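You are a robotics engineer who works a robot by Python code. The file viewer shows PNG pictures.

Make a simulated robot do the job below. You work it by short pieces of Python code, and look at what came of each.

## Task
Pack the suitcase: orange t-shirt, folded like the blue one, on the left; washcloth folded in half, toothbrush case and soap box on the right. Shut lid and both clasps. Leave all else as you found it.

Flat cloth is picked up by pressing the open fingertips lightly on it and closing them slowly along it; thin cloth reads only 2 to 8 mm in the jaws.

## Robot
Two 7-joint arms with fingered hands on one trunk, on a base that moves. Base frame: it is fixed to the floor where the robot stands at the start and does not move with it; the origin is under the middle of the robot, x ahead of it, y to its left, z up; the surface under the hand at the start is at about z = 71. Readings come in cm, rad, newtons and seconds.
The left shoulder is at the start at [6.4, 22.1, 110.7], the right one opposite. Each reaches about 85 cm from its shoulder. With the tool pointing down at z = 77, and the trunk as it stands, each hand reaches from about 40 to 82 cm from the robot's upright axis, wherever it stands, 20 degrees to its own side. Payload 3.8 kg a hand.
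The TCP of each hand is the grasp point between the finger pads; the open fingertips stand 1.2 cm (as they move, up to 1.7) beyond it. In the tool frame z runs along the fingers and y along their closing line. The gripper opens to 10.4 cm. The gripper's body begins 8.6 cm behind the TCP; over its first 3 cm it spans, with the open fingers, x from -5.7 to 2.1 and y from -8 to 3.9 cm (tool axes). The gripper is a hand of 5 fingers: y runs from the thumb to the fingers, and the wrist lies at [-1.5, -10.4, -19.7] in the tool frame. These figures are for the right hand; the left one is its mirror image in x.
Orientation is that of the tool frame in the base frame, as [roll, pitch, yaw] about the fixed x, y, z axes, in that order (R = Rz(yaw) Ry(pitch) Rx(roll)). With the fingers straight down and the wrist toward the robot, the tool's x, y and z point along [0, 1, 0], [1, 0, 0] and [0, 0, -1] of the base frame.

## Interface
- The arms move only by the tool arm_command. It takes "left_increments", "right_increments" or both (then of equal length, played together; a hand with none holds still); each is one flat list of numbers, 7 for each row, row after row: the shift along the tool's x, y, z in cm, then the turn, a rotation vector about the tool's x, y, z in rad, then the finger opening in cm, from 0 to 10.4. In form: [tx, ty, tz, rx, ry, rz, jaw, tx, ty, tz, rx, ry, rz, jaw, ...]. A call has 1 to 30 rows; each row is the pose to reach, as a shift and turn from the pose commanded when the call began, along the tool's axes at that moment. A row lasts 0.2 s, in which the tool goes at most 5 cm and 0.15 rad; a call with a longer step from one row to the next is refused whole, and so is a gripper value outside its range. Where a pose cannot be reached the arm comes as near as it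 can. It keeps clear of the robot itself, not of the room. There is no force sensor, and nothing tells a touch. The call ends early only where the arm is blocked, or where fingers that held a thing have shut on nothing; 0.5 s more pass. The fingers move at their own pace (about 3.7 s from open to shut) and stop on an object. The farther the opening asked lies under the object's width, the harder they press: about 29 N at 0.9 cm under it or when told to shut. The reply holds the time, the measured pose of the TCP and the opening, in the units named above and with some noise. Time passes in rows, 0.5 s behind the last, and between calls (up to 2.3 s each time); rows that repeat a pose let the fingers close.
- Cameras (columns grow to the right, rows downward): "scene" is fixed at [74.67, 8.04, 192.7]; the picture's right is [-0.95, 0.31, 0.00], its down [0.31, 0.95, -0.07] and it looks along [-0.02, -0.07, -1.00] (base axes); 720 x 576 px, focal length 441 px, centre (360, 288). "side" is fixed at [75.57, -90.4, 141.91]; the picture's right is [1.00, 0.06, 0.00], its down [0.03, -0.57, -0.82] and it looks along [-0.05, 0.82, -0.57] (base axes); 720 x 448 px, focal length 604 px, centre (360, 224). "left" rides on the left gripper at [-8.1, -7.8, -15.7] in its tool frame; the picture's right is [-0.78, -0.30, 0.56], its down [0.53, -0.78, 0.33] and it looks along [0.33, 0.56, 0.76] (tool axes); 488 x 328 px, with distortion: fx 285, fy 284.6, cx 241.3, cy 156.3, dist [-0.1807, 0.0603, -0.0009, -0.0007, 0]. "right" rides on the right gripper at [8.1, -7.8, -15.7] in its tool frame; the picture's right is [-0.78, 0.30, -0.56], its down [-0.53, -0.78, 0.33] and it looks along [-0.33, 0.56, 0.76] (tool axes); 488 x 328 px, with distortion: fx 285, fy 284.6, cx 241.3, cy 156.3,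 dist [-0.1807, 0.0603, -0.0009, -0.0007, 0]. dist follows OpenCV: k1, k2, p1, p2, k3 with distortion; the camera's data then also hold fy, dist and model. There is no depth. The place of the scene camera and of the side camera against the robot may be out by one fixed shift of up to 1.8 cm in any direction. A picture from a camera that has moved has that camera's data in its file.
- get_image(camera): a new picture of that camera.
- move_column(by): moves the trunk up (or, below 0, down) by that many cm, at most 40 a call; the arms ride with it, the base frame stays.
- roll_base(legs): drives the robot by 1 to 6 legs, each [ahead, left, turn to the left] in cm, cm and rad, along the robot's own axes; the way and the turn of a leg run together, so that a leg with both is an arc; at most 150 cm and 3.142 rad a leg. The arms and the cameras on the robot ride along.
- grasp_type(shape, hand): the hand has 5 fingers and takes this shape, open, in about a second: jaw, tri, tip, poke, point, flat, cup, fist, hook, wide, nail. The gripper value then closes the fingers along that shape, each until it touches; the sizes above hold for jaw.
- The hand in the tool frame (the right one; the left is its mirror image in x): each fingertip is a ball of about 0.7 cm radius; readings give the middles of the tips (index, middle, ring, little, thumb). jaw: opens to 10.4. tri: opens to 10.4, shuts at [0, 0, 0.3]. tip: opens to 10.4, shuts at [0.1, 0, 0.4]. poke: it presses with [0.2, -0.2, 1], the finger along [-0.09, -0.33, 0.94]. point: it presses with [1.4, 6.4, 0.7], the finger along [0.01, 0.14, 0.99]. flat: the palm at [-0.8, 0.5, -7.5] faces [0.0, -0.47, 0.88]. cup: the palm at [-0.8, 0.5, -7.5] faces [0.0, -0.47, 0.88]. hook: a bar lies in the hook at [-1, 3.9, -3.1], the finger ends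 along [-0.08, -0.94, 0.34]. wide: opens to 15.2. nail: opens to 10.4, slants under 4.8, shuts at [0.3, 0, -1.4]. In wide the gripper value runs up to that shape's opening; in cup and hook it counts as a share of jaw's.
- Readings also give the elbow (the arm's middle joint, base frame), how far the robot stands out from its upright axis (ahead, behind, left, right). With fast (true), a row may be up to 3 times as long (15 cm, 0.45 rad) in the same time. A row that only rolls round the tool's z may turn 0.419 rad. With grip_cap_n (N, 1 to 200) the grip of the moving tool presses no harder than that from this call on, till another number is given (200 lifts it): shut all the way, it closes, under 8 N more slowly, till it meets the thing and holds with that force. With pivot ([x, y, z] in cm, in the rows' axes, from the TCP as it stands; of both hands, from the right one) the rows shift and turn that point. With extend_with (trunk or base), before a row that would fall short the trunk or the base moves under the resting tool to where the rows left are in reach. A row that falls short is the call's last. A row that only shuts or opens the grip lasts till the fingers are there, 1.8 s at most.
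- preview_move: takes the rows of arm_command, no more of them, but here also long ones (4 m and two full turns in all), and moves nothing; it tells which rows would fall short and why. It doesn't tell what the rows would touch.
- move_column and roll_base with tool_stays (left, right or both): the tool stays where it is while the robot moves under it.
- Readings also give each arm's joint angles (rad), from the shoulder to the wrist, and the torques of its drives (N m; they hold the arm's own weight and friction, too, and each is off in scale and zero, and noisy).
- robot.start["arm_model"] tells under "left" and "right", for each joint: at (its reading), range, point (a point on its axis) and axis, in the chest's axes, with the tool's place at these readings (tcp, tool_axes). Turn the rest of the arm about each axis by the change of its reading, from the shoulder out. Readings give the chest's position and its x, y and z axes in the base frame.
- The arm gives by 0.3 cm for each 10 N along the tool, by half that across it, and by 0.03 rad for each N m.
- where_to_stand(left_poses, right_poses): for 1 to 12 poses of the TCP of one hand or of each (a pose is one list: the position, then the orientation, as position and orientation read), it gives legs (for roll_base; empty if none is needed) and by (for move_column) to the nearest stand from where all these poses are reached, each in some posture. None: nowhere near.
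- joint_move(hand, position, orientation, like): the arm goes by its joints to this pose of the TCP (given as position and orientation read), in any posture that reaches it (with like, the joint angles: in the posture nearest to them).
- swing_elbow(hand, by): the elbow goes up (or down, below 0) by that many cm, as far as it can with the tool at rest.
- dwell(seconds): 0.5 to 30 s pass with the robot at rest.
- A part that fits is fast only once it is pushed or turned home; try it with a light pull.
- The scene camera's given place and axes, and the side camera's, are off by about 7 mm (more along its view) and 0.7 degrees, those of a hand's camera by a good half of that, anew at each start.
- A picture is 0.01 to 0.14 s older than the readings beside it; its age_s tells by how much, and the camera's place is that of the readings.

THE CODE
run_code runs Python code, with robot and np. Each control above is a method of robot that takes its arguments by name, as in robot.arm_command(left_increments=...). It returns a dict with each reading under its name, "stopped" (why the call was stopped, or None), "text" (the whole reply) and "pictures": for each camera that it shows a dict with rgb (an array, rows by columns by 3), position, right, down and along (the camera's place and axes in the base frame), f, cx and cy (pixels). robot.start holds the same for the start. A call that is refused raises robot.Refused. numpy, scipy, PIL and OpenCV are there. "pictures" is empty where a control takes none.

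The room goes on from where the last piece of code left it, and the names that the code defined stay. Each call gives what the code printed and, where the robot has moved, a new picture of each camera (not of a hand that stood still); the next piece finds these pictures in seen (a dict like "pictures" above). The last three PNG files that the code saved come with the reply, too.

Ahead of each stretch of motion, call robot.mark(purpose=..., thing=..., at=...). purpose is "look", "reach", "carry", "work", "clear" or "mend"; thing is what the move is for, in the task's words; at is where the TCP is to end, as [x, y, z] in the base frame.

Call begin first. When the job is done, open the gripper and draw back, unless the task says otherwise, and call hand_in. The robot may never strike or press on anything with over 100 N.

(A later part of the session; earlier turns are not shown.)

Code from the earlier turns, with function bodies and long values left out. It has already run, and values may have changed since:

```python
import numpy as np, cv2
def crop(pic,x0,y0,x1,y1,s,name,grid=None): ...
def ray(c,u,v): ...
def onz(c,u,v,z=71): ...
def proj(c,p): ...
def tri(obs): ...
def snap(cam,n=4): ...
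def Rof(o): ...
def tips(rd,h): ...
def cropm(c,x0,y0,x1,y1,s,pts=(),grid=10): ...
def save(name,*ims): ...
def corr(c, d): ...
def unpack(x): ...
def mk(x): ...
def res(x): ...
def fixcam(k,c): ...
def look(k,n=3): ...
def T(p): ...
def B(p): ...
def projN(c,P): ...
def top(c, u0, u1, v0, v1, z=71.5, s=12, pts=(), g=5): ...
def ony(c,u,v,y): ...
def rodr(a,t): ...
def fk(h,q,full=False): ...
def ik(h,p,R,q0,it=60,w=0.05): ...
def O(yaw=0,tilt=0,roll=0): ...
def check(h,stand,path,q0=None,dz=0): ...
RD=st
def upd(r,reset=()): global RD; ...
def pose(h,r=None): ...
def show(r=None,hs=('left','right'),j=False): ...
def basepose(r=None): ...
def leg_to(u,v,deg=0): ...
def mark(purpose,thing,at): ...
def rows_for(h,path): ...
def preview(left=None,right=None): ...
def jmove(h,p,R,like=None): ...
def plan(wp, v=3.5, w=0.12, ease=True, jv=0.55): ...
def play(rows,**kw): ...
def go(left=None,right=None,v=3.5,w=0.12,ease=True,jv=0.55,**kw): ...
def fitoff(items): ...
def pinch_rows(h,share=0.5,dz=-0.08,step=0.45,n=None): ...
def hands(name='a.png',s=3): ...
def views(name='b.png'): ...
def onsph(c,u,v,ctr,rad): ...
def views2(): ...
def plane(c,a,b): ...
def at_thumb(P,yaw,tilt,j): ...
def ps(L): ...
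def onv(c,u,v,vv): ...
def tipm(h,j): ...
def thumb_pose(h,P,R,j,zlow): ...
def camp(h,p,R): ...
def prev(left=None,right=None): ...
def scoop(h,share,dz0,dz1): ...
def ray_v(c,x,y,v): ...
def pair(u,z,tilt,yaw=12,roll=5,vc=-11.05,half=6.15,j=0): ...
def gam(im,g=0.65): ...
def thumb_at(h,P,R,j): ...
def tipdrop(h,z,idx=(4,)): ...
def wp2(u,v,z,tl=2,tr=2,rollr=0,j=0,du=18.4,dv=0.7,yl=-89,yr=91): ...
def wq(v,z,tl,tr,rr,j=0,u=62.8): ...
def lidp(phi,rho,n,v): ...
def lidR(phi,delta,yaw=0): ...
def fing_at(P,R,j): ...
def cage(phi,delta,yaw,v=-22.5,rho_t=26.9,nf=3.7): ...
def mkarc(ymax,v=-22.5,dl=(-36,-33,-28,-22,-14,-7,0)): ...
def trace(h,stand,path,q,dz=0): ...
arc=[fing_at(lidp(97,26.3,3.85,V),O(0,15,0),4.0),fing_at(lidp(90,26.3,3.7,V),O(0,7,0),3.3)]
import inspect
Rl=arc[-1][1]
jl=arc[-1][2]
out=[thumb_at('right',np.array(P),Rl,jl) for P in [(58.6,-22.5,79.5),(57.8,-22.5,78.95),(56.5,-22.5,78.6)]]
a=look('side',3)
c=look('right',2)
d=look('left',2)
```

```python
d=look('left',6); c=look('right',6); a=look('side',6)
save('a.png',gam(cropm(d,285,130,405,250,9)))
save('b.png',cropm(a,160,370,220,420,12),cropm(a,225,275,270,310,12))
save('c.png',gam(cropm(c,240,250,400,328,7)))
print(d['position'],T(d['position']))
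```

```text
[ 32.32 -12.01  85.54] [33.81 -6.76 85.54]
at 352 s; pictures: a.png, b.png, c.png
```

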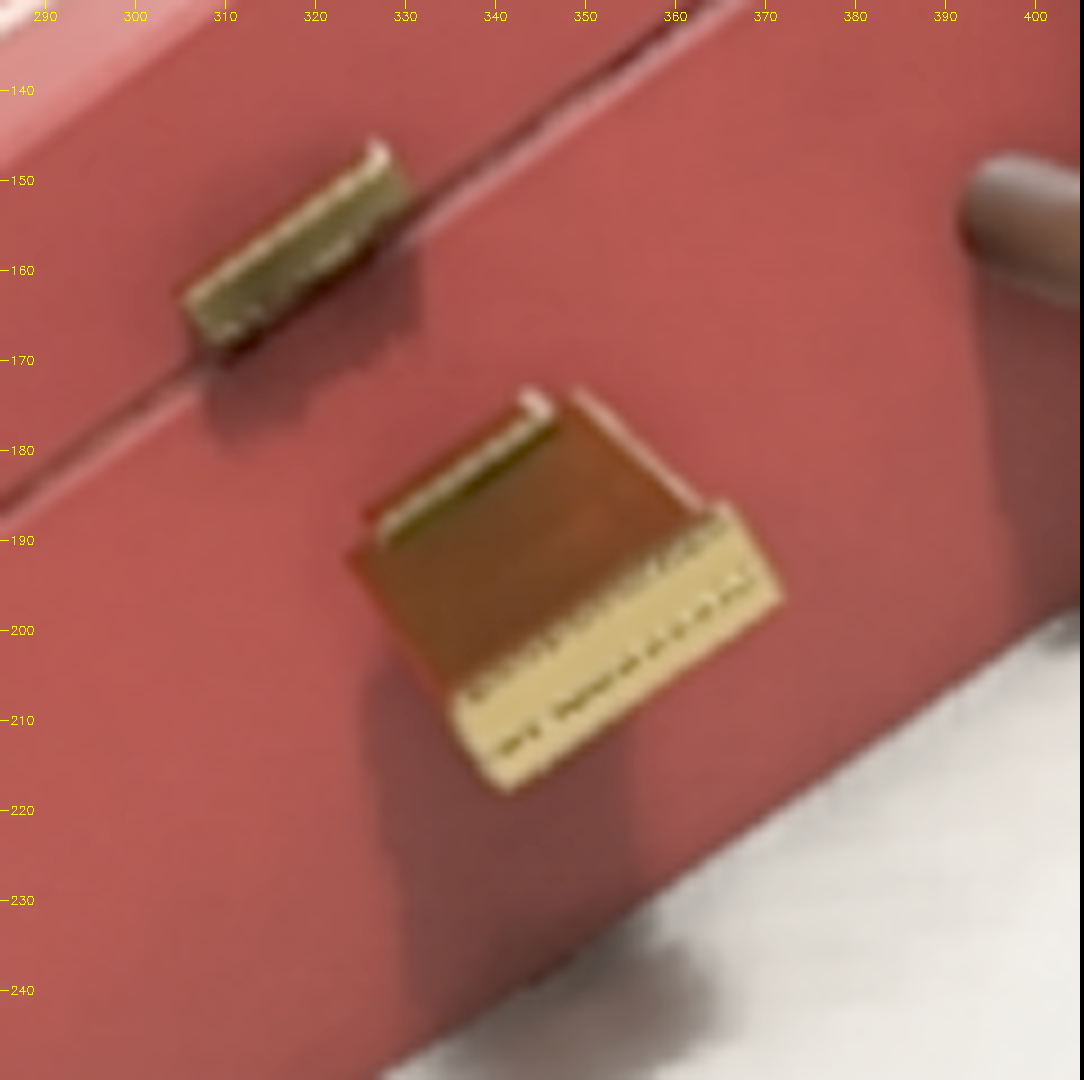

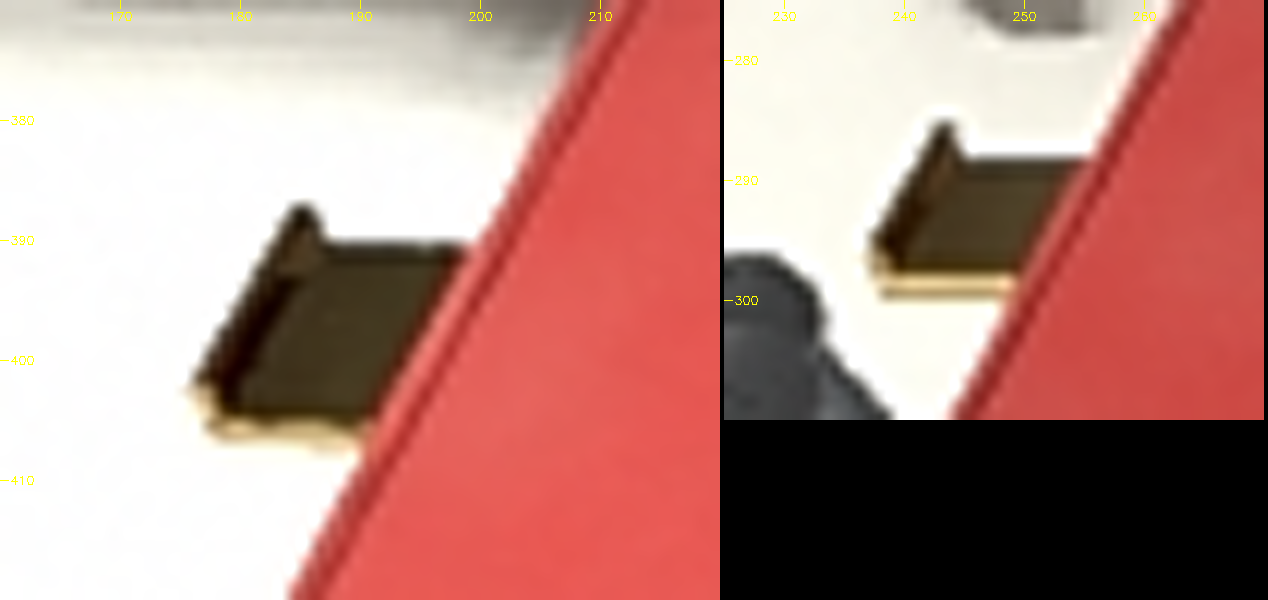

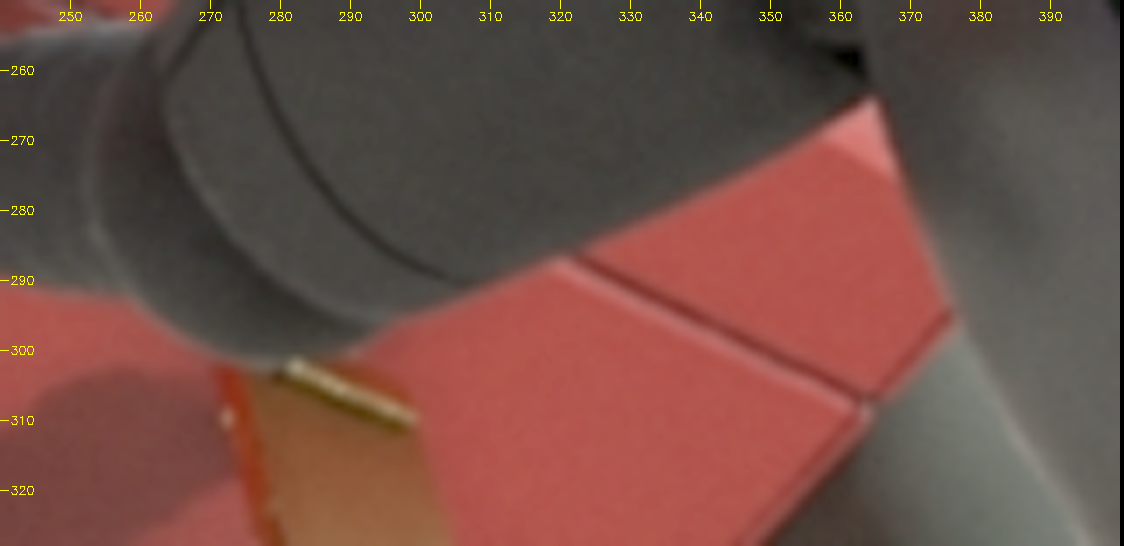

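```python
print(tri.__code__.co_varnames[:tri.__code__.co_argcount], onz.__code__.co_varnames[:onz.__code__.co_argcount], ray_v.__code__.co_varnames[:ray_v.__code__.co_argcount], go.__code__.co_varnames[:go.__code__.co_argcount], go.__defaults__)
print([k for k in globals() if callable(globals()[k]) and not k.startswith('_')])
import cv2
def rayT(cam,x,y):
    K=np.array([[cam.get('fx',cam['f']),0,cam['cx']],[0,cam.get('fy',cam['f']),cam['cy']],[0,0,1.]])
    dist=np.array(cam.get('dist',[0,0,0,0,0]),float)
    n=cv2.undistortPoints(np.array([[[x,y]]],float),K,dist)[0,0]
    dvec=n[0]*np.array(cam['right'])+n[1]*np.array(cam['down'])+np.array(cam['along'])
    o=T(np.array(cam['position'])); e=T(np.array(cam['position'])+dvec)-o
    return o,e/np.linalg.norm(e)
def onu(cam,x,y,u):
    o,e=rayT(cam,x,y); return o+e*(u-o[0])/e[0]
def onzz(cam,x,y,z):
    o,e=rayT(cam,x,y); return o+e*(z-o[2])/e[2]
for nm,p in [('hingeL',(324,191.5)),('hingeR',(349,173.5)),('keepTL',(305.5,163)),('keepTR',(327.5,146.5)),('keepBL',(309,169)),('seamL',(290,184)),('seamR',(360,133))]:
    print(nm,np.round(onu(d,*p,58.5),2))
print('bottom',np.round(onzz(d,330,249,71.3-0.4),2),np.round(onzz(d,400,201,71.3-0.4),2))
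for z in (75.0,75.3,75.6):
    print(z,np.round(onzz(d,341,218,z-0.2),2),np.round(onzz(d,372,196.5,z-0.2),2), np.round(onzz(d,324,191.5,z+0.1),2))
print('right cam: hinge', np.round(onu(c,299.5,310.5,58.5),2),'seam',np.round(onu(c,340,296,58.8),2))
```

```text
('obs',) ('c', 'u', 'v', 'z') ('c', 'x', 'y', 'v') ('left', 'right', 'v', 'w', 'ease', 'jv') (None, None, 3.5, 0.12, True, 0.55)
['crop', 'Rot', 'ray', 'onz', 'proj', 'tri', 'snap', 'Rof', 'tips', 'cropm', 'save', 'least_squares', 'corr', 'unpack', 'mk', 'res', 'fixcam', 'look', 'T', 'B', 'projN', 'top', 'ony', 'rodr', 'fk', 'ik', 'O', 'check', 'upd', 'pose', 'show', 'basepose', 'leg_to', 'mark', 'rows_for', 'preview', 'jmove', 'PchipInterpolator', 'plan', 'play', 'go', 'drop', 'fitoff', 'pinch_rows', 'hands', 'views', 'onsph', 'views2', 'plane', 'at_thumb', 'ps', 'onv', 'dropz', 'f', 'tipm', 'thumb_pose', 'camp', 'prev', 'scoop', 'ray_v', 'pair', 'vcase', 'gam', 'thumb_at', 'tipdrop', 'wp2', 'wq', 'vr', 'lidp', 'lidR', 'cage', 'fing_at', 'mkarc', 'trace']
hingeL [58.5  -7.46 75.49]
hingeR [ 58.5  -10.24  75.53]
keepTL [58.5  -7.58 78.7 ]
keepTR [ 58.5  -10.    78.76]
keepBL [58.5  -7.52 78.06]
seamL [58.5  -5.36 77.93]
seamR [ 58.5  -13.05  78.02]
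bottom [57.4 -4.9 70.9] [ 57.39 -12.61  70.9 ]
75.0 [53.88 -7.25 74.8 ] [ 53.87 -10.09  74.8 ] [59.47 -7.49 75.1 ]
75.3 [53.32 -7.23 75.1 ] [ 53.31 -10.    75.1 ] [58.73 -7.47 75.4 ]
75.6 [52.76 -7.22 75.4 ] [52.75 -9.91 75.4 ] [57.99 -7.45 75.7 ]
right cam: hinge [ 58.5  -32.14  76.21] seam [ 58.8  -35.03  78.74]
at 352 s; pictures: none, as the robot has not moved
```

```python
def proT(cam,P):
    K=np.array([[cam.get('fx',cam['f']),0,cam['cx']],[0,cam.get('fy',cam['f']),cam['cy']],[0,0,1.]])
    dist=np.array(cam.get('dist',[0,0,0,0,0]),float)
    q=B(np.array(P,float))-np.array(cam['position'])
    X=np.array([q@np.array(cam['right']),q@np.array(cam['down']),q@np.array(cam['along'])])
    return cv2.projectPoints(X[None],np.zeros(3),np.zeros(3),K,dist)[0][0,0]
tl=[T(t) for t in tips(RD,'left')]; tr=[T(t) for t in tips(RD,'right')]
pl=[proT(d,p) for p in tl]; pr=[proT(c,p) for p in tr]
print(np.round(pl,1),np.round(pr,1))
print(np.round(tl,1))
from PIL import Image, ImageDraw
def ov(cam,x0,y0,x1,y1,s,P):
    im=Image.fromarray(cam['rgb'].astype(np.uint8)[y0:y1,x0:x1]).resize(((x1-x0)*s,(y1-y0)*s),Image.BICUBIC)
    im=Image.fromarray((255*(np.array(im)/255.)**0.7).astype(np.uint8))
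    dr=ImageDraw.Draw(im)
    for x in range((x0//10+1)*10,x1,10): dr.text(((x-x0+.5)*s,0),str(x),fill=(255,255,0)); dr.line([((x-x0+.5)*s,0),((x-x0+.5)*s,6)],fill=(255,255,0))
    for y in range((y0//10+1)*10,y1,10): dr.text((8,(y-y0+.5)*s),str(y),fill=(255,255,0)); dr.line([(0,(y-y0+.5)*s),(6,(y-y0+.5)*s)],fill=(255,255,0))
    for p in P:
        x,y=(proT(cam,p)-[x0,y0]+.5)*s
        dr.ellipse([x-3,y-3,x+3,y+3],outline=(0,255,255))
    return im
ov(d,180,110,488,328,4,tl+tr).save('a.png')
ov(c,0,80,320,328,4,tr).save('b.png')
```

```text
[[227.2 140.9]
 [211.6 153.9]
 [192.6 162.6]
 [166.8 167.9]
 [265.4 280. ]] [[245.2 169.6]
 [264.5 180.5]
 [286.2 190.6]
 [312.3 192.7]
 [223.9 262.6]]
[[55.4 -3.6 84.5]
 [55.7 -2.  84.4]
 [55.7 -0.3 84.8]
 [55.   1.4 85.7]
 [48.5 -1.5 77. ]]
at 352 s; pictures: a.png, b.png
```

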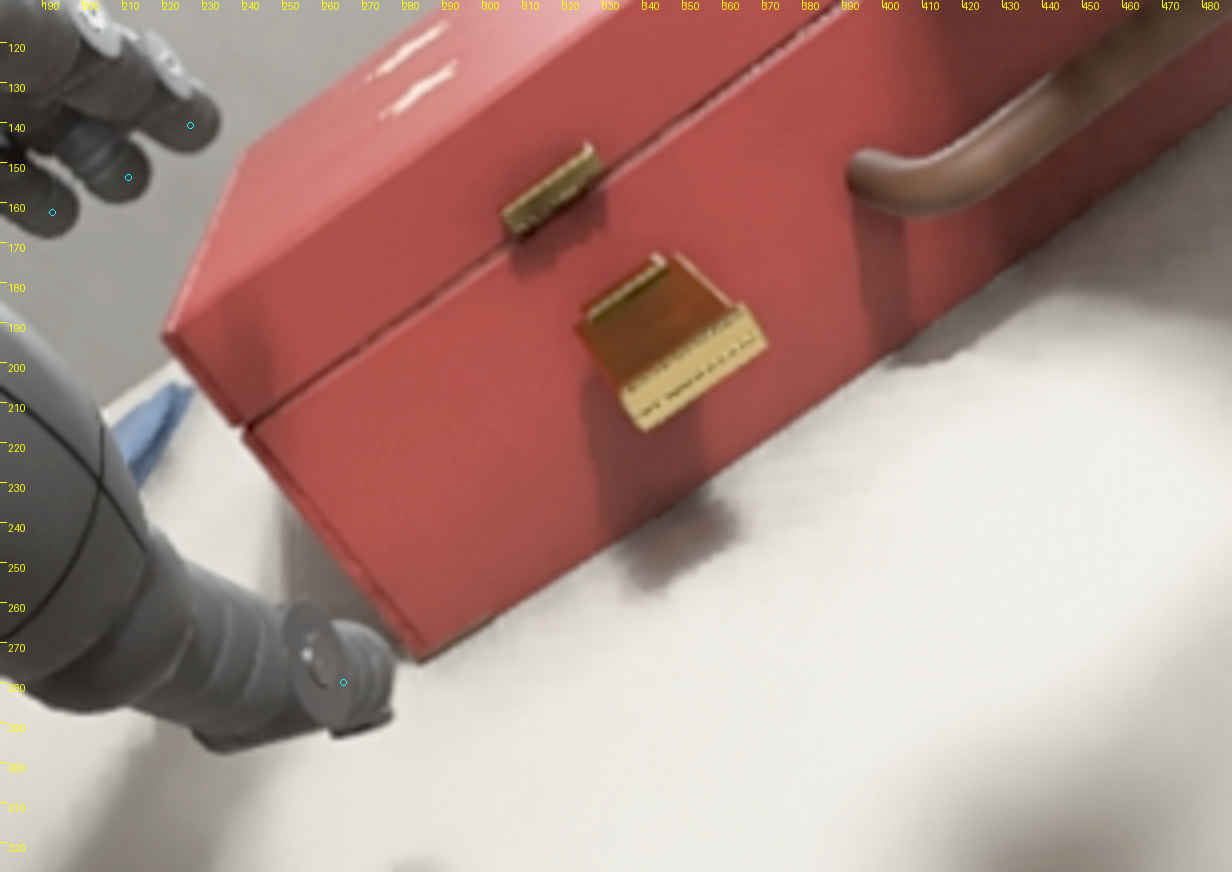

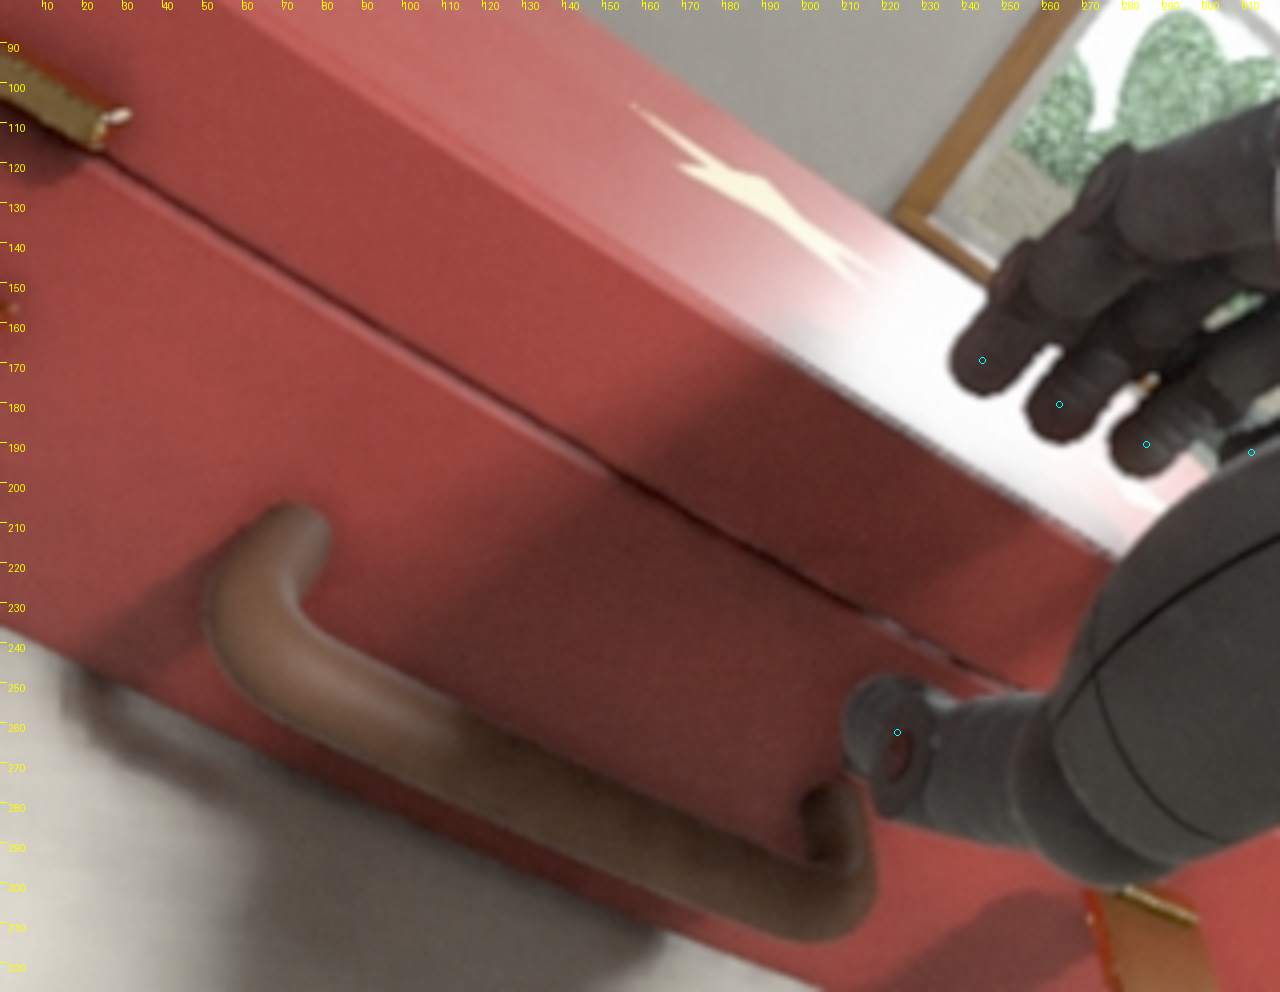

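```python
for u in (57.3,57.8,58.3,58.8):
    print(u,'L corner',[np.round(onu(d,*p,u),2) for p in [(220.5,192.5),(240,217),(284,275)]])
    print('    L  bottom',np.round(onu(d,400,200,u),2),np.round(onu(d,486,137,u),2),' seam',np.round(onu(d,390,111,u),2))
    print('    R  bottom',np.round(onu(c,1,236,u),2),np.round(onu(c,205,327,u),2),' seam',np.round(onu(c,153,197,u),2),np.round(onu(c,362,307.5,u),2),'top',np.round(onu(c,200,168,u),2))
def tri2(a1,a2):
    (o1,e1),(o2,e2)=a1,a2
    t=np.linalg.lstsq(np.c_[e1,-e2],o2-o1,rcond=None)[0]
    return o1+t[0]*e1,o2+t[1]*e2
print('keeper right end',np.round(tri2(rayT(d,327.5,146.5),rayT(c,26,109)),2))
print('handle left root',np.round(tri2(rayT(d,396,153),rayT(c,73,211)),2))
print('clasp tip near lower',np.round(tri2(rayT(d,371.5,196),rayT(a,238,299.5)),2))
print('clasp tip far top',np.round(tri2(rayT(d,335,208.5),rayT(a,243.3,285)),2))
print('lid corner',np.round(tri2(rayT(d,220.5,192.5),rayT(a,282.3,239)),2))
s_=look('scene',4)
save('a.png',top(s_,48,66,-42,4,z=75.5,s=24,g=1))
```

```text
57.3 L corner [array([57.3 , -0.17, 81.21]), array([57.3 , -0.18, 78.41]), array([57.3 ,  0.02, 71.24])]
    L  bottom [ 57.3  -12.63  71.04] [ 57.3  -22.43  70.98]  seam [ 57.3  -15.94  78.38]
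    R  bottom [ 57.3  -11.26  73.  ] [ 57.3  -25.15  72.77]  seam [ 57.3  -17.16  79.59] [ 57.3  -36.22  79.28] top [ 57.3  -18.37  82.35]
57.8 L corner [array([57.8 , -0.03, 81.12]), array([57.8 , -0.04, 78.25]), array([57.8 ,  0.16, 70.94])]
    L  bottom [ 57.8  -12.75  70.73] [ 57.8  -22.77  70.67]  seam [ 57.8  -16.14  78.23]
    R  bottom [ 57.8  -11.15  72.57] [ 57.8  -25.51  72.33]  seam [ 57.8  -17.24  79.38] [ 57.8  -36.95  79.06] top [ 57.8  -18.5   82.24]
58.3 L corner [array([58.3 ,  0.11, 81.02]), array([58.3,  0.1, 78.1]), array([58.3 ,  0.3 , 70.63])]
    L  bottom [ 58.3  -12.88  70.42] [ 58.3  -23.1   70.36]  seam [ 58.3  -16.33  78.08]
    R  bottom [ 58.3  -11.03  72.13] [ 58.3  -25.86  71.88]  seam [ 58.3  -17.33  79.17] [ 58.3  -37.69  78.84] top [ 58.3  -18.63  82.12]
58.8 L corner [array([58.8 ,  0.26, 80.93]), array([58.8 ,  0.24, 77.95]), array([58.8 ,  0.45, 70.33])]
    L  bottom [ 58.8  -13.    70.11] [ 58.8  -23.43  70.05]  seam [ 58.8  -16.53  77.93]
    R  bottom [ 58.8  -10.91  71.7 ] [ 58.8  -26.22  71.44]  seam [ 58.8  -17.41  78.97] [ 58.8  -38.43  78.62] top [ 58.8  -18.75  82.01]
keeper right end [[56.76 -9.77 79.24]
 [57.07 -9.55 80.26]]
handle left root [[ 57.18 -14.44  75.05]
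 [ 57.86 -13.9   76.2 ]]
clasp tip near lower [[ 53.83 -10.08  74.88]
 [ 54.35  -9.14  75.57]]
clasp tip far top [[53.94 -7.28 75.71]
 [54.32 -6.44 76.43]]
lid corner [[59.1   0.34 80.88]
 [59.08  0.81 81.51]]
at 352 s; pictures: a.png
```

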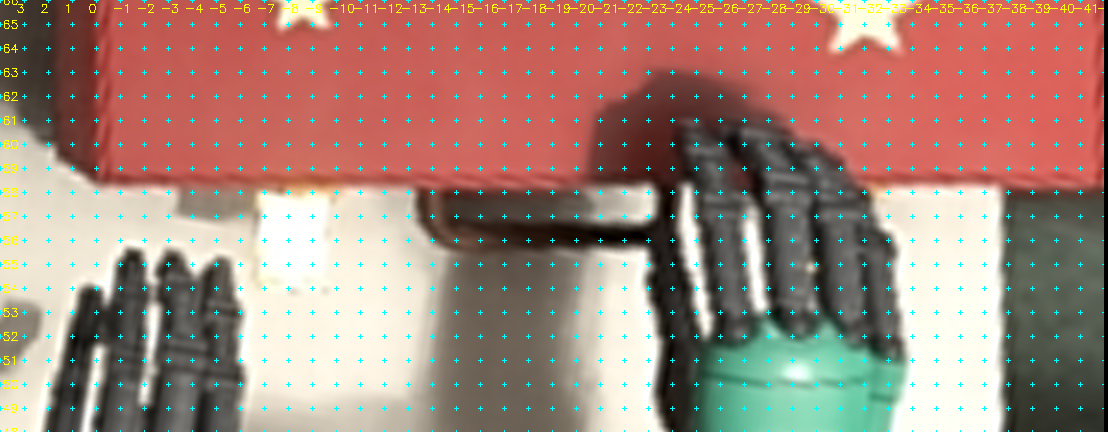

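```python
A=lambda *x: np.array(x,float)
YL,YR=-6,4
Lw=[thumb_at('left',A(49.6,-5.2,75.4),O(-9,55),9.6), thumb_at('left',A(51.0,-8.6,73.5),O(YL,62),10.0)]
Rw=[thumb_at('right',A(53.4,-24.6,78.2),O(1,51),6.4), thumb_at('right',A(51.4,-28.2,76.3),O(3,57),8.4), thumb_at('right',A(51.6,-30.1,74.1),O(YR,62),10.0)]
Lw=[thumb_at('left',A(48.9,-2.8,76.5),O(-11,50),9.2)]+Lw
for l,r_ in zip(Lw,Rw):
    print(np.round(l[0],1),np.round(r_[0],1),np.round(camp('left',l[0],l[1]),1),np.round(camp('right',r_[0],r_[1]),1), 'fingers',np.round(l[0]+l[1]@tipm('left',l[2])[1],1),np.round(r_[0]+r_[1]@tipm('right',r_[2])[1],1))
print(prev(Lw,Rw))
def clasp_wps(h,H,v,top_,yaw,angs,hover=0.8,rho=2.95,uf=3.4):
    W=[]
    for an in angs:
        t=np.radians(an)
        P=A(H[0]-rho*np.cos(t),v,H[1]+rho*np.sin(t))
        F=A(H[0]+uf,v,top_+0.7+hover)
        dd=F-P; tilt=np.degrees(np.arctan2(dd[2],dd[0])); j=np.linalg.norm(dd)-1.4
        W.append(thumb_at(h,P,O(yaw,tilt),min(j,10.0)))
        print(h,an,np.round(P,2),round(tilt,1),round(j,2))
    return W
angs=[-42,-20,0,20,40,58]
L2=clasp_wps('left',(57.3,75.8),-8.7,80.95,YL,angs); R2=clasp_wps('right',(57.9,76.4),-30.1,81.7,YR,angs)
print(prev(Lw+L2,Rw+R2))
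```

```text
[52.  -3.4 80.7] [ 55.6 -24.6  81.4] [33.8 -8.1 84.9] [ 38.4 -16.8  85.2] fingers [55.9 -3.  84.5] [ 58.4 -25.6  84.2]
[52.5 -5.7 80.1] [ 53.8 -28.1  80.6] [ 34.1 -10.9  82.7] [ 36.  -20.9  82.6] fingers [56.1 -5.1 84.3] [ 56.9 -29.   84.4]
[53.4 -8.9 78.7] [ 54.  -29.9  79.3] [ 35.1 -15.1  79.1] [ 36.  -23.1  79.7] fingers [56.6 -8.1 83.5] [ 57.1 -30.8  84.1]
every row is in reach
True
left -42 [55.11 -8.7  73.83] 57.0 8.88
left -20 [54.53 -8.7  74.79] 51.1 8.44
left 0 [54.35 -8.7  75.8 ] 46.3 7.79
left 20 [54.53 -8.7  76.81] 42.4 6.96
left 40 [55.04 -8.7  77.7 ] 40.0 5.99
left 58 [55.74 -8.7  78.3 ] 39.9 5.07
right -42 [ 55.71 -30.1   74.43] 57.5 9.0
right -20 [ 55.13 -30.1   75.39] 51.7 8.55
right 0 [ 54.95 -30.1   76.4 ] 47.0 7.9
right 20 [ 55.13 -30.1   77.41] 43.2 7.06
right 40 [ 55.64 -30.1   78.3 ] 40.9 6.09
right 58 [ 56.34 -30.1   78.9 ] 40.9 5.17
every row is in reach
True
at 352 s; pictures: scene, side
```

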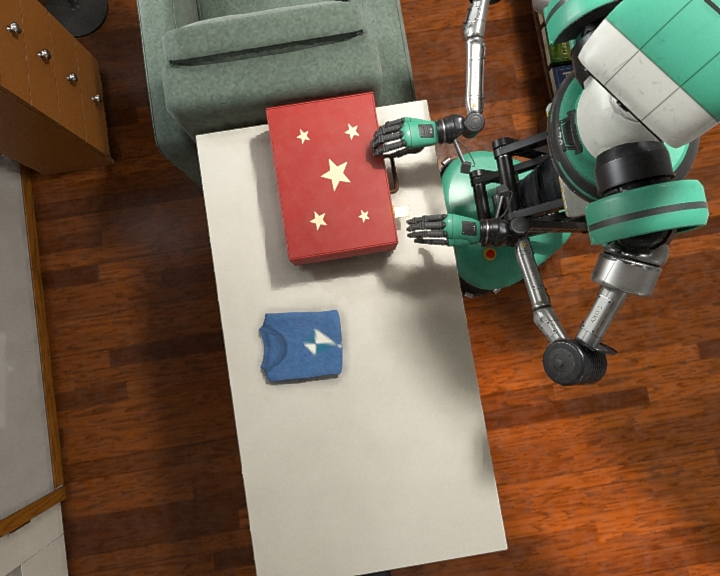

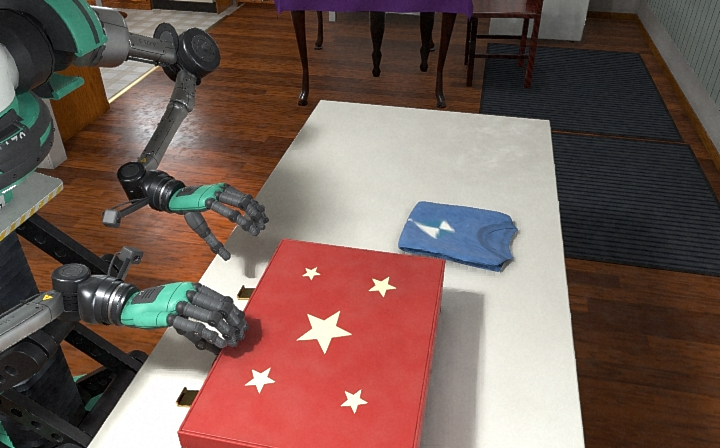

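```python
d0,c0=d,c
mark('reach','both clasps',Rw[-1][0])
r=go(Lw,Rw,v=1.6,w=0.05)
show(j=True)
tl=[T(t) for t in tips(RD,'left')]; tr=[T(t) for t in tips(RD,'right')]
print(np.round(tl,1)); print(np.round(tr,1))
d=look('left',6); c=look('right',6); a=look('side',4)
ov(d,130,80,400,328,4,tl).save('a.png')
ov(c,100,80,370,328,4,tr).save('b.png')
ov(a,110,220,300,448,5,tl+tr).save('c.png')
```

```text
t 354.9 stopped None
left [53.37 -8.88 78.68] dev [-0.05 -0.03  0.02] rot dev 0.002 grip 9.71
   q [0.906, 0.649, -1.887, 2.016, -1.176, -1.63, 1.89] tq [9.17, 0.77, 4.26, 4.85, -1.68, -0.41, -0.02] 
   tips [[-0.57, 5.45, 0.49], [1.07, 5.67, 0.46], [2.79, 5.7, 0.1], [4.36, 5.61, -1.81], [0.01, -5.66, 0.25]] elbow [33.24 25.16 91.59]
right [ 54.02 -29.94  79.27] dev [-0.   -0.01  0.01] rot dev 0.005 grip 9.95
   q [0.791, 1.11, -1.742, 2.136, -1.326, -1.414, 2.142] tq [6.61, 4.17, 4.39, 2.64, -0.54, -0.32, -0.03] 
   tips [[0.6, 5.52, 0.35], [-1.13, 5.73, 0.34], [-2.84, 5.79, 0.01], [-4.3, 5.5, -1.75], [-0.07, -5.82, 0.2]] elbow [ 24.63 -59.16  97.8 ]
[[56.3 -9.7 83.3]
 [56.5 -8.1 83.5]
 [56.4 -6.4 83.7]
 [54.8 -4.6 84.5]
 [50.9 -8.6 73.6]]
[[ 56.9 -29.2  84. ]
 [ 57.1 -30.9  84.2]
 [ 56.9 -32.6  84.4]
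 [ 55.3 -34.2  84.9]
 [ 51.5 -30.2  74. ]]
at 355 s; pictures: scene, right, left, side, a.png, b.png, c.png
```

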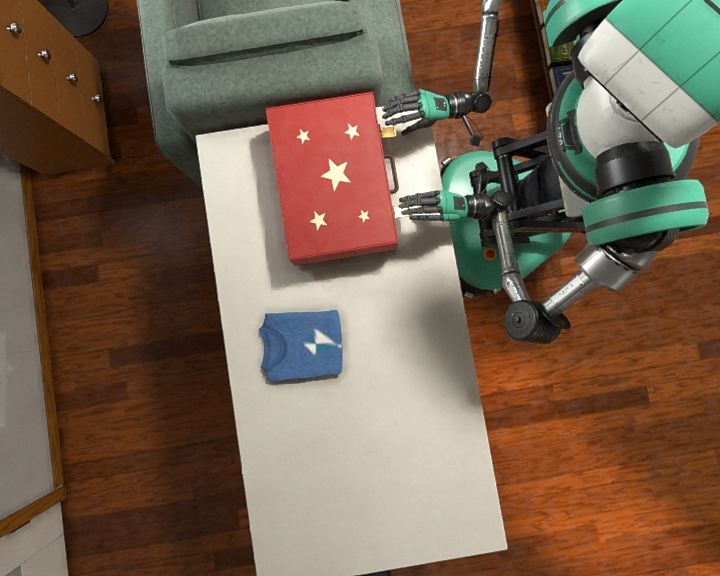

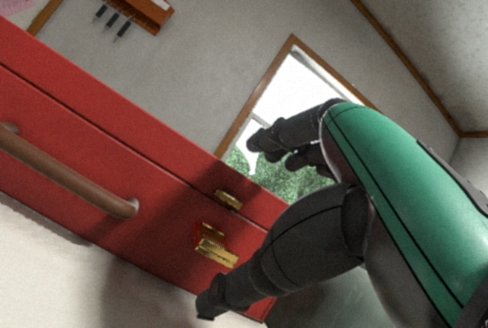

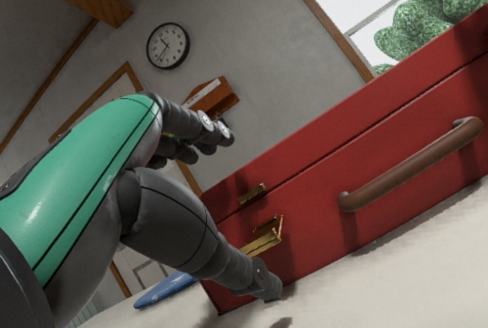

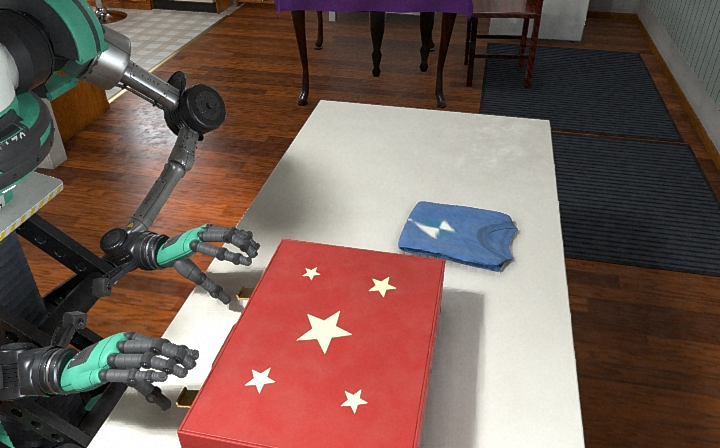

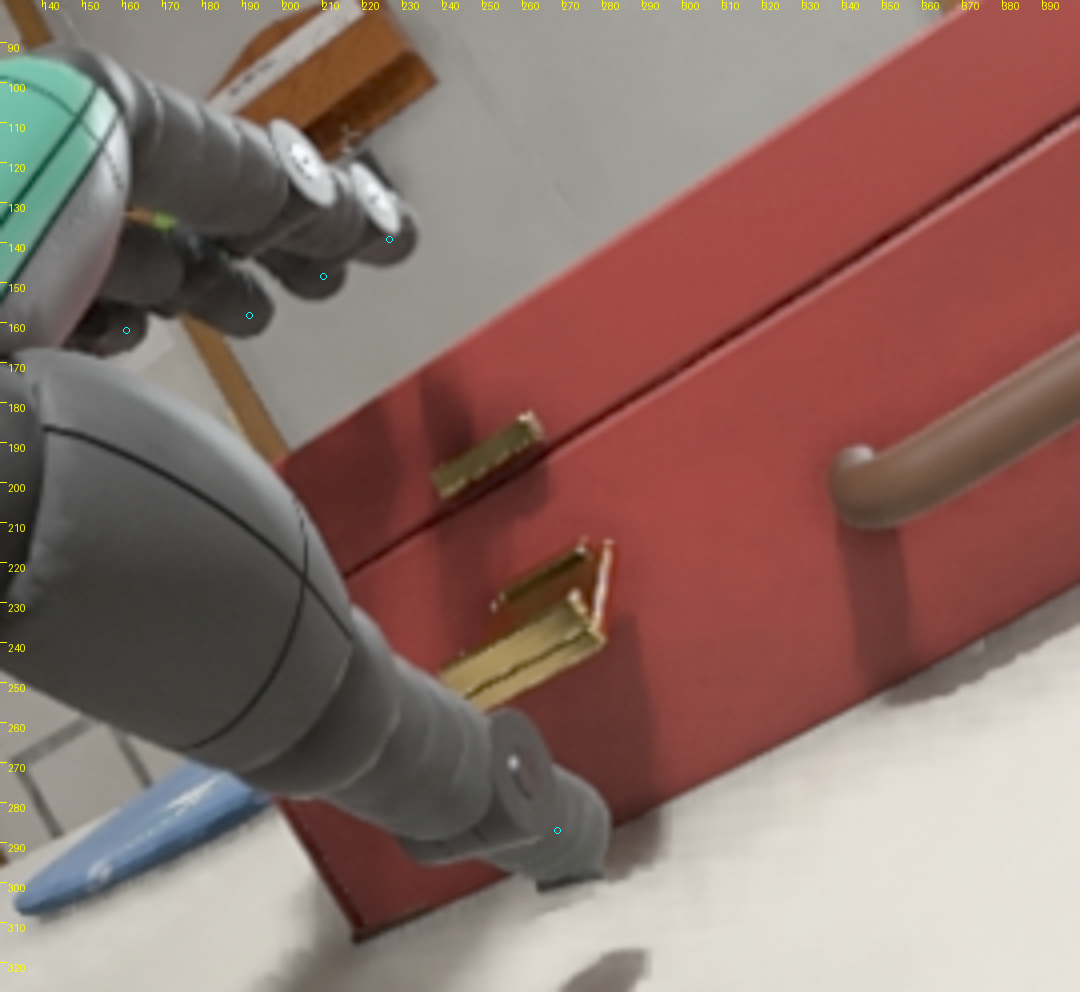

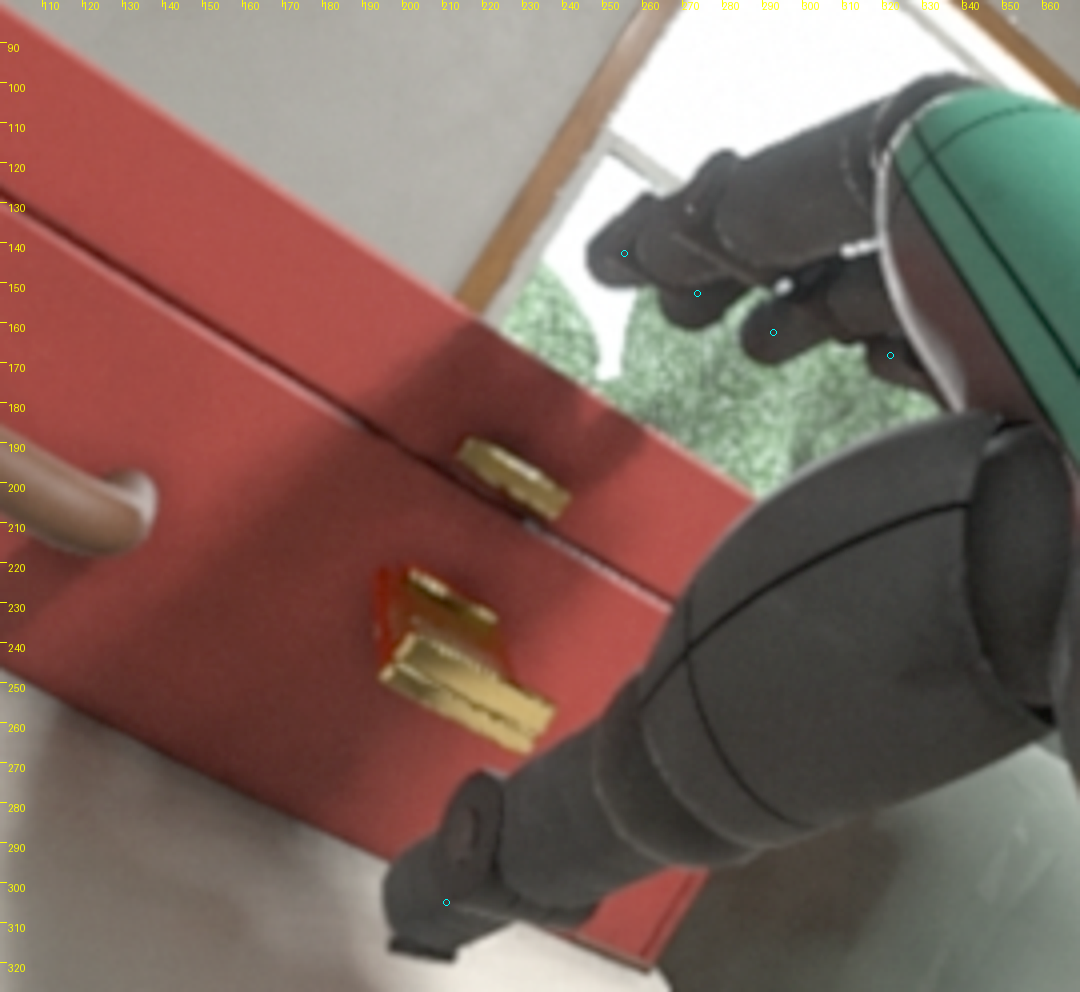

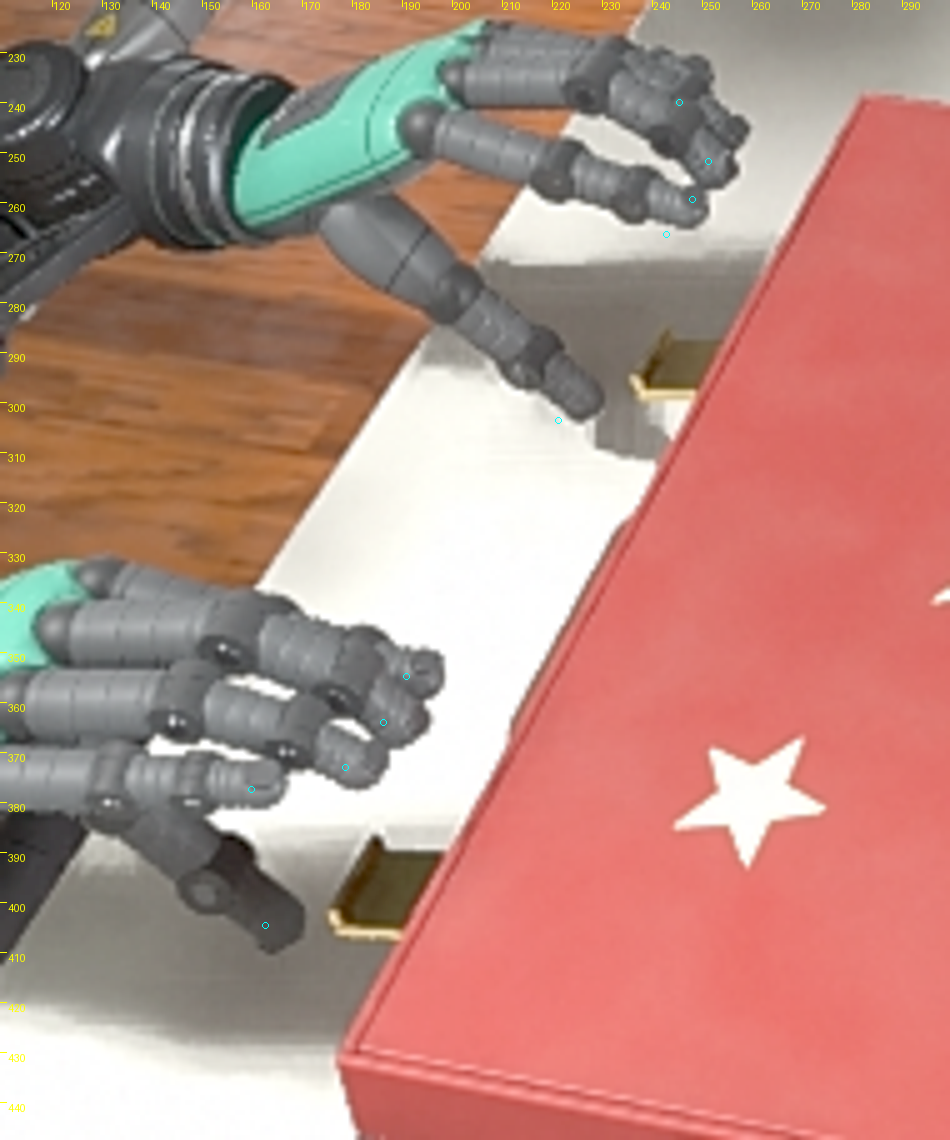

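```python
for nm,p0,p1 in [('tip lower right',(371.5,196),(280.5,240)),('lip top right',(365.5,186.5),(273.5,227)),('plate back right',(349,173.3),(282,214.5)),('knuckle R',(345,175),(275.5,217)),('keeper TR',(327,146.5),(261.5,183)),('keeper TL',(305.5,163),(237.5,197.5)),('bottom corner',(284,275),(219,314.5))]:
    print('L',nm,np.round(tri2(rayT(d0,*p0),rayT(d,*p1)),2).tolist())
for nm,p0,p1 in [('knuckle right',(299.3,310),(223.5,234)),('knuckle left',(281.5,302),(202,222)),('handle root',(207,283),(133,203))]:
    print('R',nm,np.round(tri2(rayT(c0,*p0),rayT(c,*p1)),2).tolist())
for u in (58.3,58.8,59.3):
    print(u,'L top/seam/bottom',[np.round(onu(d,*p,u),2).tolist() for p in [(250,162.5),(285,182),(300,277.5)]])
    print(u,'R top/seam/bottom',[np.round(onu(c,*p,u),2).tolist() for p in [(250,180),(245,218),(190,292),(262,322)]])
for u in (53.6,54.1,54.6):
    print(u,'R tip',[np.round(onu(c,*p,u),2).tolist() for p in [(194.5,249),(232,267.5),(238.5,257.5)]])
    print(u,'L tip',[np.round(onu(d,*p,u),2).tolist() for p in [(280.5,240),(273.5,227)]])
print('R keeper',[np.round(onu(c,*p,58.1),2).tolist() for p in [(216.5,189),(242,203),(213.5,194)]])
```

```text
L tip lower right [[53.33, -9.99, 75.15], [53.35, -10.03, 75.2]]
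L lip top right [[53.35, -10.0, 76.04], [53.39, -10.08, 76.16]]
L plate back right [[57.18, -10.07, 76.08], [57.19, -10.1, 76.12]]
L knuckle R [[56.88, -9.66, 76.28], [56.87, -9.64, 76.24]]
L keeper TR [[57.74, -9.86, 78.99], [57.75, -9.9, 79.05]]
L keeper TL [[57.49, -7.54, 78.98], [57.51, -7.61, 79.07]]
L bottom corner [[58.34, 0.32, 70.61], [58.41, 0.26, 70.69]]
R knuckle right [[57.32, -30.79, 76.96], [57.32, -30.82, 77.01]]
R knuckle left [[57.35, -28.91, 77.0], [57.35, -28.92, 77.02]]
R handle root [[58.64, -23.82, 75.27], [58.68, -24.06, 75.55]]
58.3 L top/seam/bottom [[58.3, -9.86, 80.99], [58.3, -11.47, 78.12], [58.3, -8.31, 70.66]]
58.3 R top/seam/bottom [[58.3, -30.78, 81.57], [58.3, -32.06, 78.79], [58.3, -31.3, 71.55], [58.3, -38.5, 71.58]]
58.8 L top/seam/bottom [[58.8, -9.74, 81.04], [58.8, -11.38, 78.1], [58.8, -8.16, 70.48]]
58.8 R top/seam/bottom [[58.8, -30.96, 81.61], [58.8, -32.27, 78.76], [58.8, -31.49, 71.36], [58.8, -38.86, 71.38]]
59.3 L top/seam/bottom [[59.3, -9.62, 81.09], [59.3, -11.3, 78.09], [59.3, -8.01, 70.31]]
59.3 R top/seam/bottom [[59.3, -31.14, 81.65], [59.3, -32.48, 78.74], [59.3, -31.69, 71.16], [59.3, -39.22, 71.19]]
53.6 R tip [[53.6, -28.33, 75.91], [53.6, -31.06, 75.93], [53.6, -31.09, 76.67]]
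53.6 L tip [[53.6, -9.96, 75.16], [53.6, -10.02, 76.13]]
54.1 R tip [[54.1, -28.49, 75.79], [54.1, -31.3, 75.81], [54.1, -31.33, 76.58]]
54.1 L tip [[54.1, -9.82, 75.06], [54.1, -9.88, 76.05]]
54.6 R tip [[54.6, -28.64, 75.67], [54.6, -31.53, 75.69], [54.6, -31.57, 76.48]]
54.6 L tip [[54.6, -9.67, 74.96], [54.6, -9.73, 75.98]]
R keeper [[58.1, -28.77, 79.62], [58.1, -31.11, 79.69], [58.1, -28.77, 79.18]]
at 355 s; pictures: none, as the robot has not moved
```

```python
G={'left':dict(H=(57.0,76.0),v=-8.65,top=81.0,yaw=YL),'right':dict(H=(57.4,76.7),v=-29.85,top=81.6,yaw=YR)}
def cw(h,du,dz,uf,hover,pr=True):
    g=G[h]; P=A(g['H'][0]+du,g['v'],g['H'][1]+dz); F=A(g['H'][0]+uf,g['v'],g['top']+0.7+hover)
    dd=F-P; tilt=np.degrees(np.arctan2(dd[2],dd[0])); j=np.linalg.norm(dd)-1.4
    w=thumb_at(h,P,O(g['yaw'],tilt),min(j,10.0))
    if pr: print(h,np.round(P,2),round(tilt,1),round(j,2),'fingers',np.round(w[0]+w[1]@tipm(h,w[2])[1],2),'cam',np.round(camp(h,w[0],w[1]),1))
    return w
path=[(-3.8,-2.95,1.6,1.2),(-2.85,-2.65,2.7,1.2),(-2.7,-1.5,3.2,1.2),(-2.9,0,3.5,1.1),(-2.75,1.05,3.7,1.0),(-2.25,1.9,3.8,0.9),(-1.7,2.4,3.8,0.8)]
L2=[cw('left',*p) for p in path]; R2=[cw('right',*p) for p in path]
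ok=prev(L2,R2)
if ok:
    mark('work','both clasps',R2[-1][0])
    r=go(L2,R2,v=0.7,w=0.04,jv=0.35)
    show(j=True)
    tl=[T(t) for t in tips(RD,'left')]; tr=[T(t) for t in tips(RD,'right')]
    print(np.round(tl,1)); print(np.round(tr,1))
    d=look('left',6); c=look('right',6); a=look('side',4)
    ov(d,130,100,380,328,4,tl).save('a.png')
    ov(c,110,100,360,328,4,tr).save('b.png')
    ov(a,130,220,320,448,5,tl+tr).save('c.png')
```

```text
left [53.2  -8.65 73.05] 61.3 9.83 fingers [58.81 -8.13 82.83] cam [ 37.4 -15.1  78.8]
left [54.15 -8.65 73.35] 59.8 9.65 fingers [59.9  -8.15 82.83] cam [ 38.4 -15.1  79.4]
left [54.3  -8.65 74.5 ] 54.9 8.86 fingers [60.4  -8.18 82.82] cam [ 38.9 -15.2  81.5]
left [54.1  -8.65 76.  ] 46.7 7.94 fingers [60.68 -8.24 82.7 ] cam [ 39.5 -15.3  84.7]
left [54.25 -8.65 77.05] 41.2 7.17 fingers [60.87 -8.24 82.59] cam [ 40.3 -15.3  86.8]
left [54.75 -8.65 77.9 ] 37.8 6.26 fingers [60.97 -8.2  82.49] cam [ 41.  -15.4  88.1]
left [55.3  -8.65 78.4 ] 36.7 5.46 fingers [60.97 -8.14 82.39] cam [ 41.5 -15.3  88.6]
right [ 53.6  -29.85  73.75] 61.0 9.75 fingers [ 59.19 -30.56  83.43] cam [ 38.  -22.8  79.5]
right [ 54.55 -29.85  74.05] 59.6 9.56 fingers [ 60.28 -30.55  83.43] cam [ 39.1 -22.8  80.1]
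right [ 54.7  -29.85  75.2 ] 54.6 8.78 fingers [ 60.78 -30.53  83.42] cam [ 39.6 -22.8  82.3]
right [ 54.5  -29.85  76.7 ] 46.3 7.87 fingers [ 61.06 -30.49  83.3 ] cam [ 40.2 -22.7  85.4]
right [ 54.65 -29.85  77.75] 40.7 7.11 fingers [ 61.25 -30.49  83.19] cam [ 41.  -22.7  87.6]
right [ 55.15 -29.85  78.6 ] 37.2 6.2 fingers [ 61.35 -30.52  83.09] cam [ 41.8 -22.7  88.9]
right [ 55.7  -29.85  79.1 ] 36.0 5.4 fingers [ 61.35 -30.56  82.99] cam [ 42.2 -22.7  89.4]
every row is in reach
t 359.4 stopped None
left [57.85 -8.98 80.68] dev [-0.02 -0.06  0.01] rot dev 0.004 grip 5.3
   q [1.049, 0.733, -1.639, 2.22, -0.473, -1.429, 1.628] tq [12.04, 0.99, 5.28, 3.51, -1.83, -0.25, 0.0] 
   tips [[-0.57, 3.41, 0.42], [1.15, 3.39, 0.4], [2.67, 3.43, 0.0], [4.38, 3.72, -1.23], [-0.06, -3.53, 0.32]] elbow [35.35 27.11 95.41]
right [ 58.27 -29.74  81.35] dev [-0.01 -0.07  0.02] rot dev 0.008 grip 5.34
   q [0.998, 1.225, -1.553, 2.353, -0.51, -1.089, 1.751] tq [8.67, 2.87, 6.29, 2.46, -0.59, -0.09, -0.03] 
   tips [[0.58, 3.47, 0.37], [-1.2, 3.39, 0.4], [-2.71, 3.49, 0.01], [-4.2, 3.68, -1.23], [0.0, -3.32, 0.29]] elbow [ 25.43 -60.85 102.28]
[[60.8 -9.9 82.4]
 [60.9 -8.2 82.4]
 [60.9 -6.6 82.7]
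 [60.6 -4.9 83.9]
 [55.2 -8.8 78.3]]
[[ 61.2 -28.9  83.1]
 [ 61.3 -30.7  83. ]
 [ 61.3 -32.2  83.4]
 [ 60.8 -33.8  84.5]
 [ 55.8 -29.9  79.1]]
at 359 s; pictures: scene, right, left, side, a.png, b.png, c.png
```

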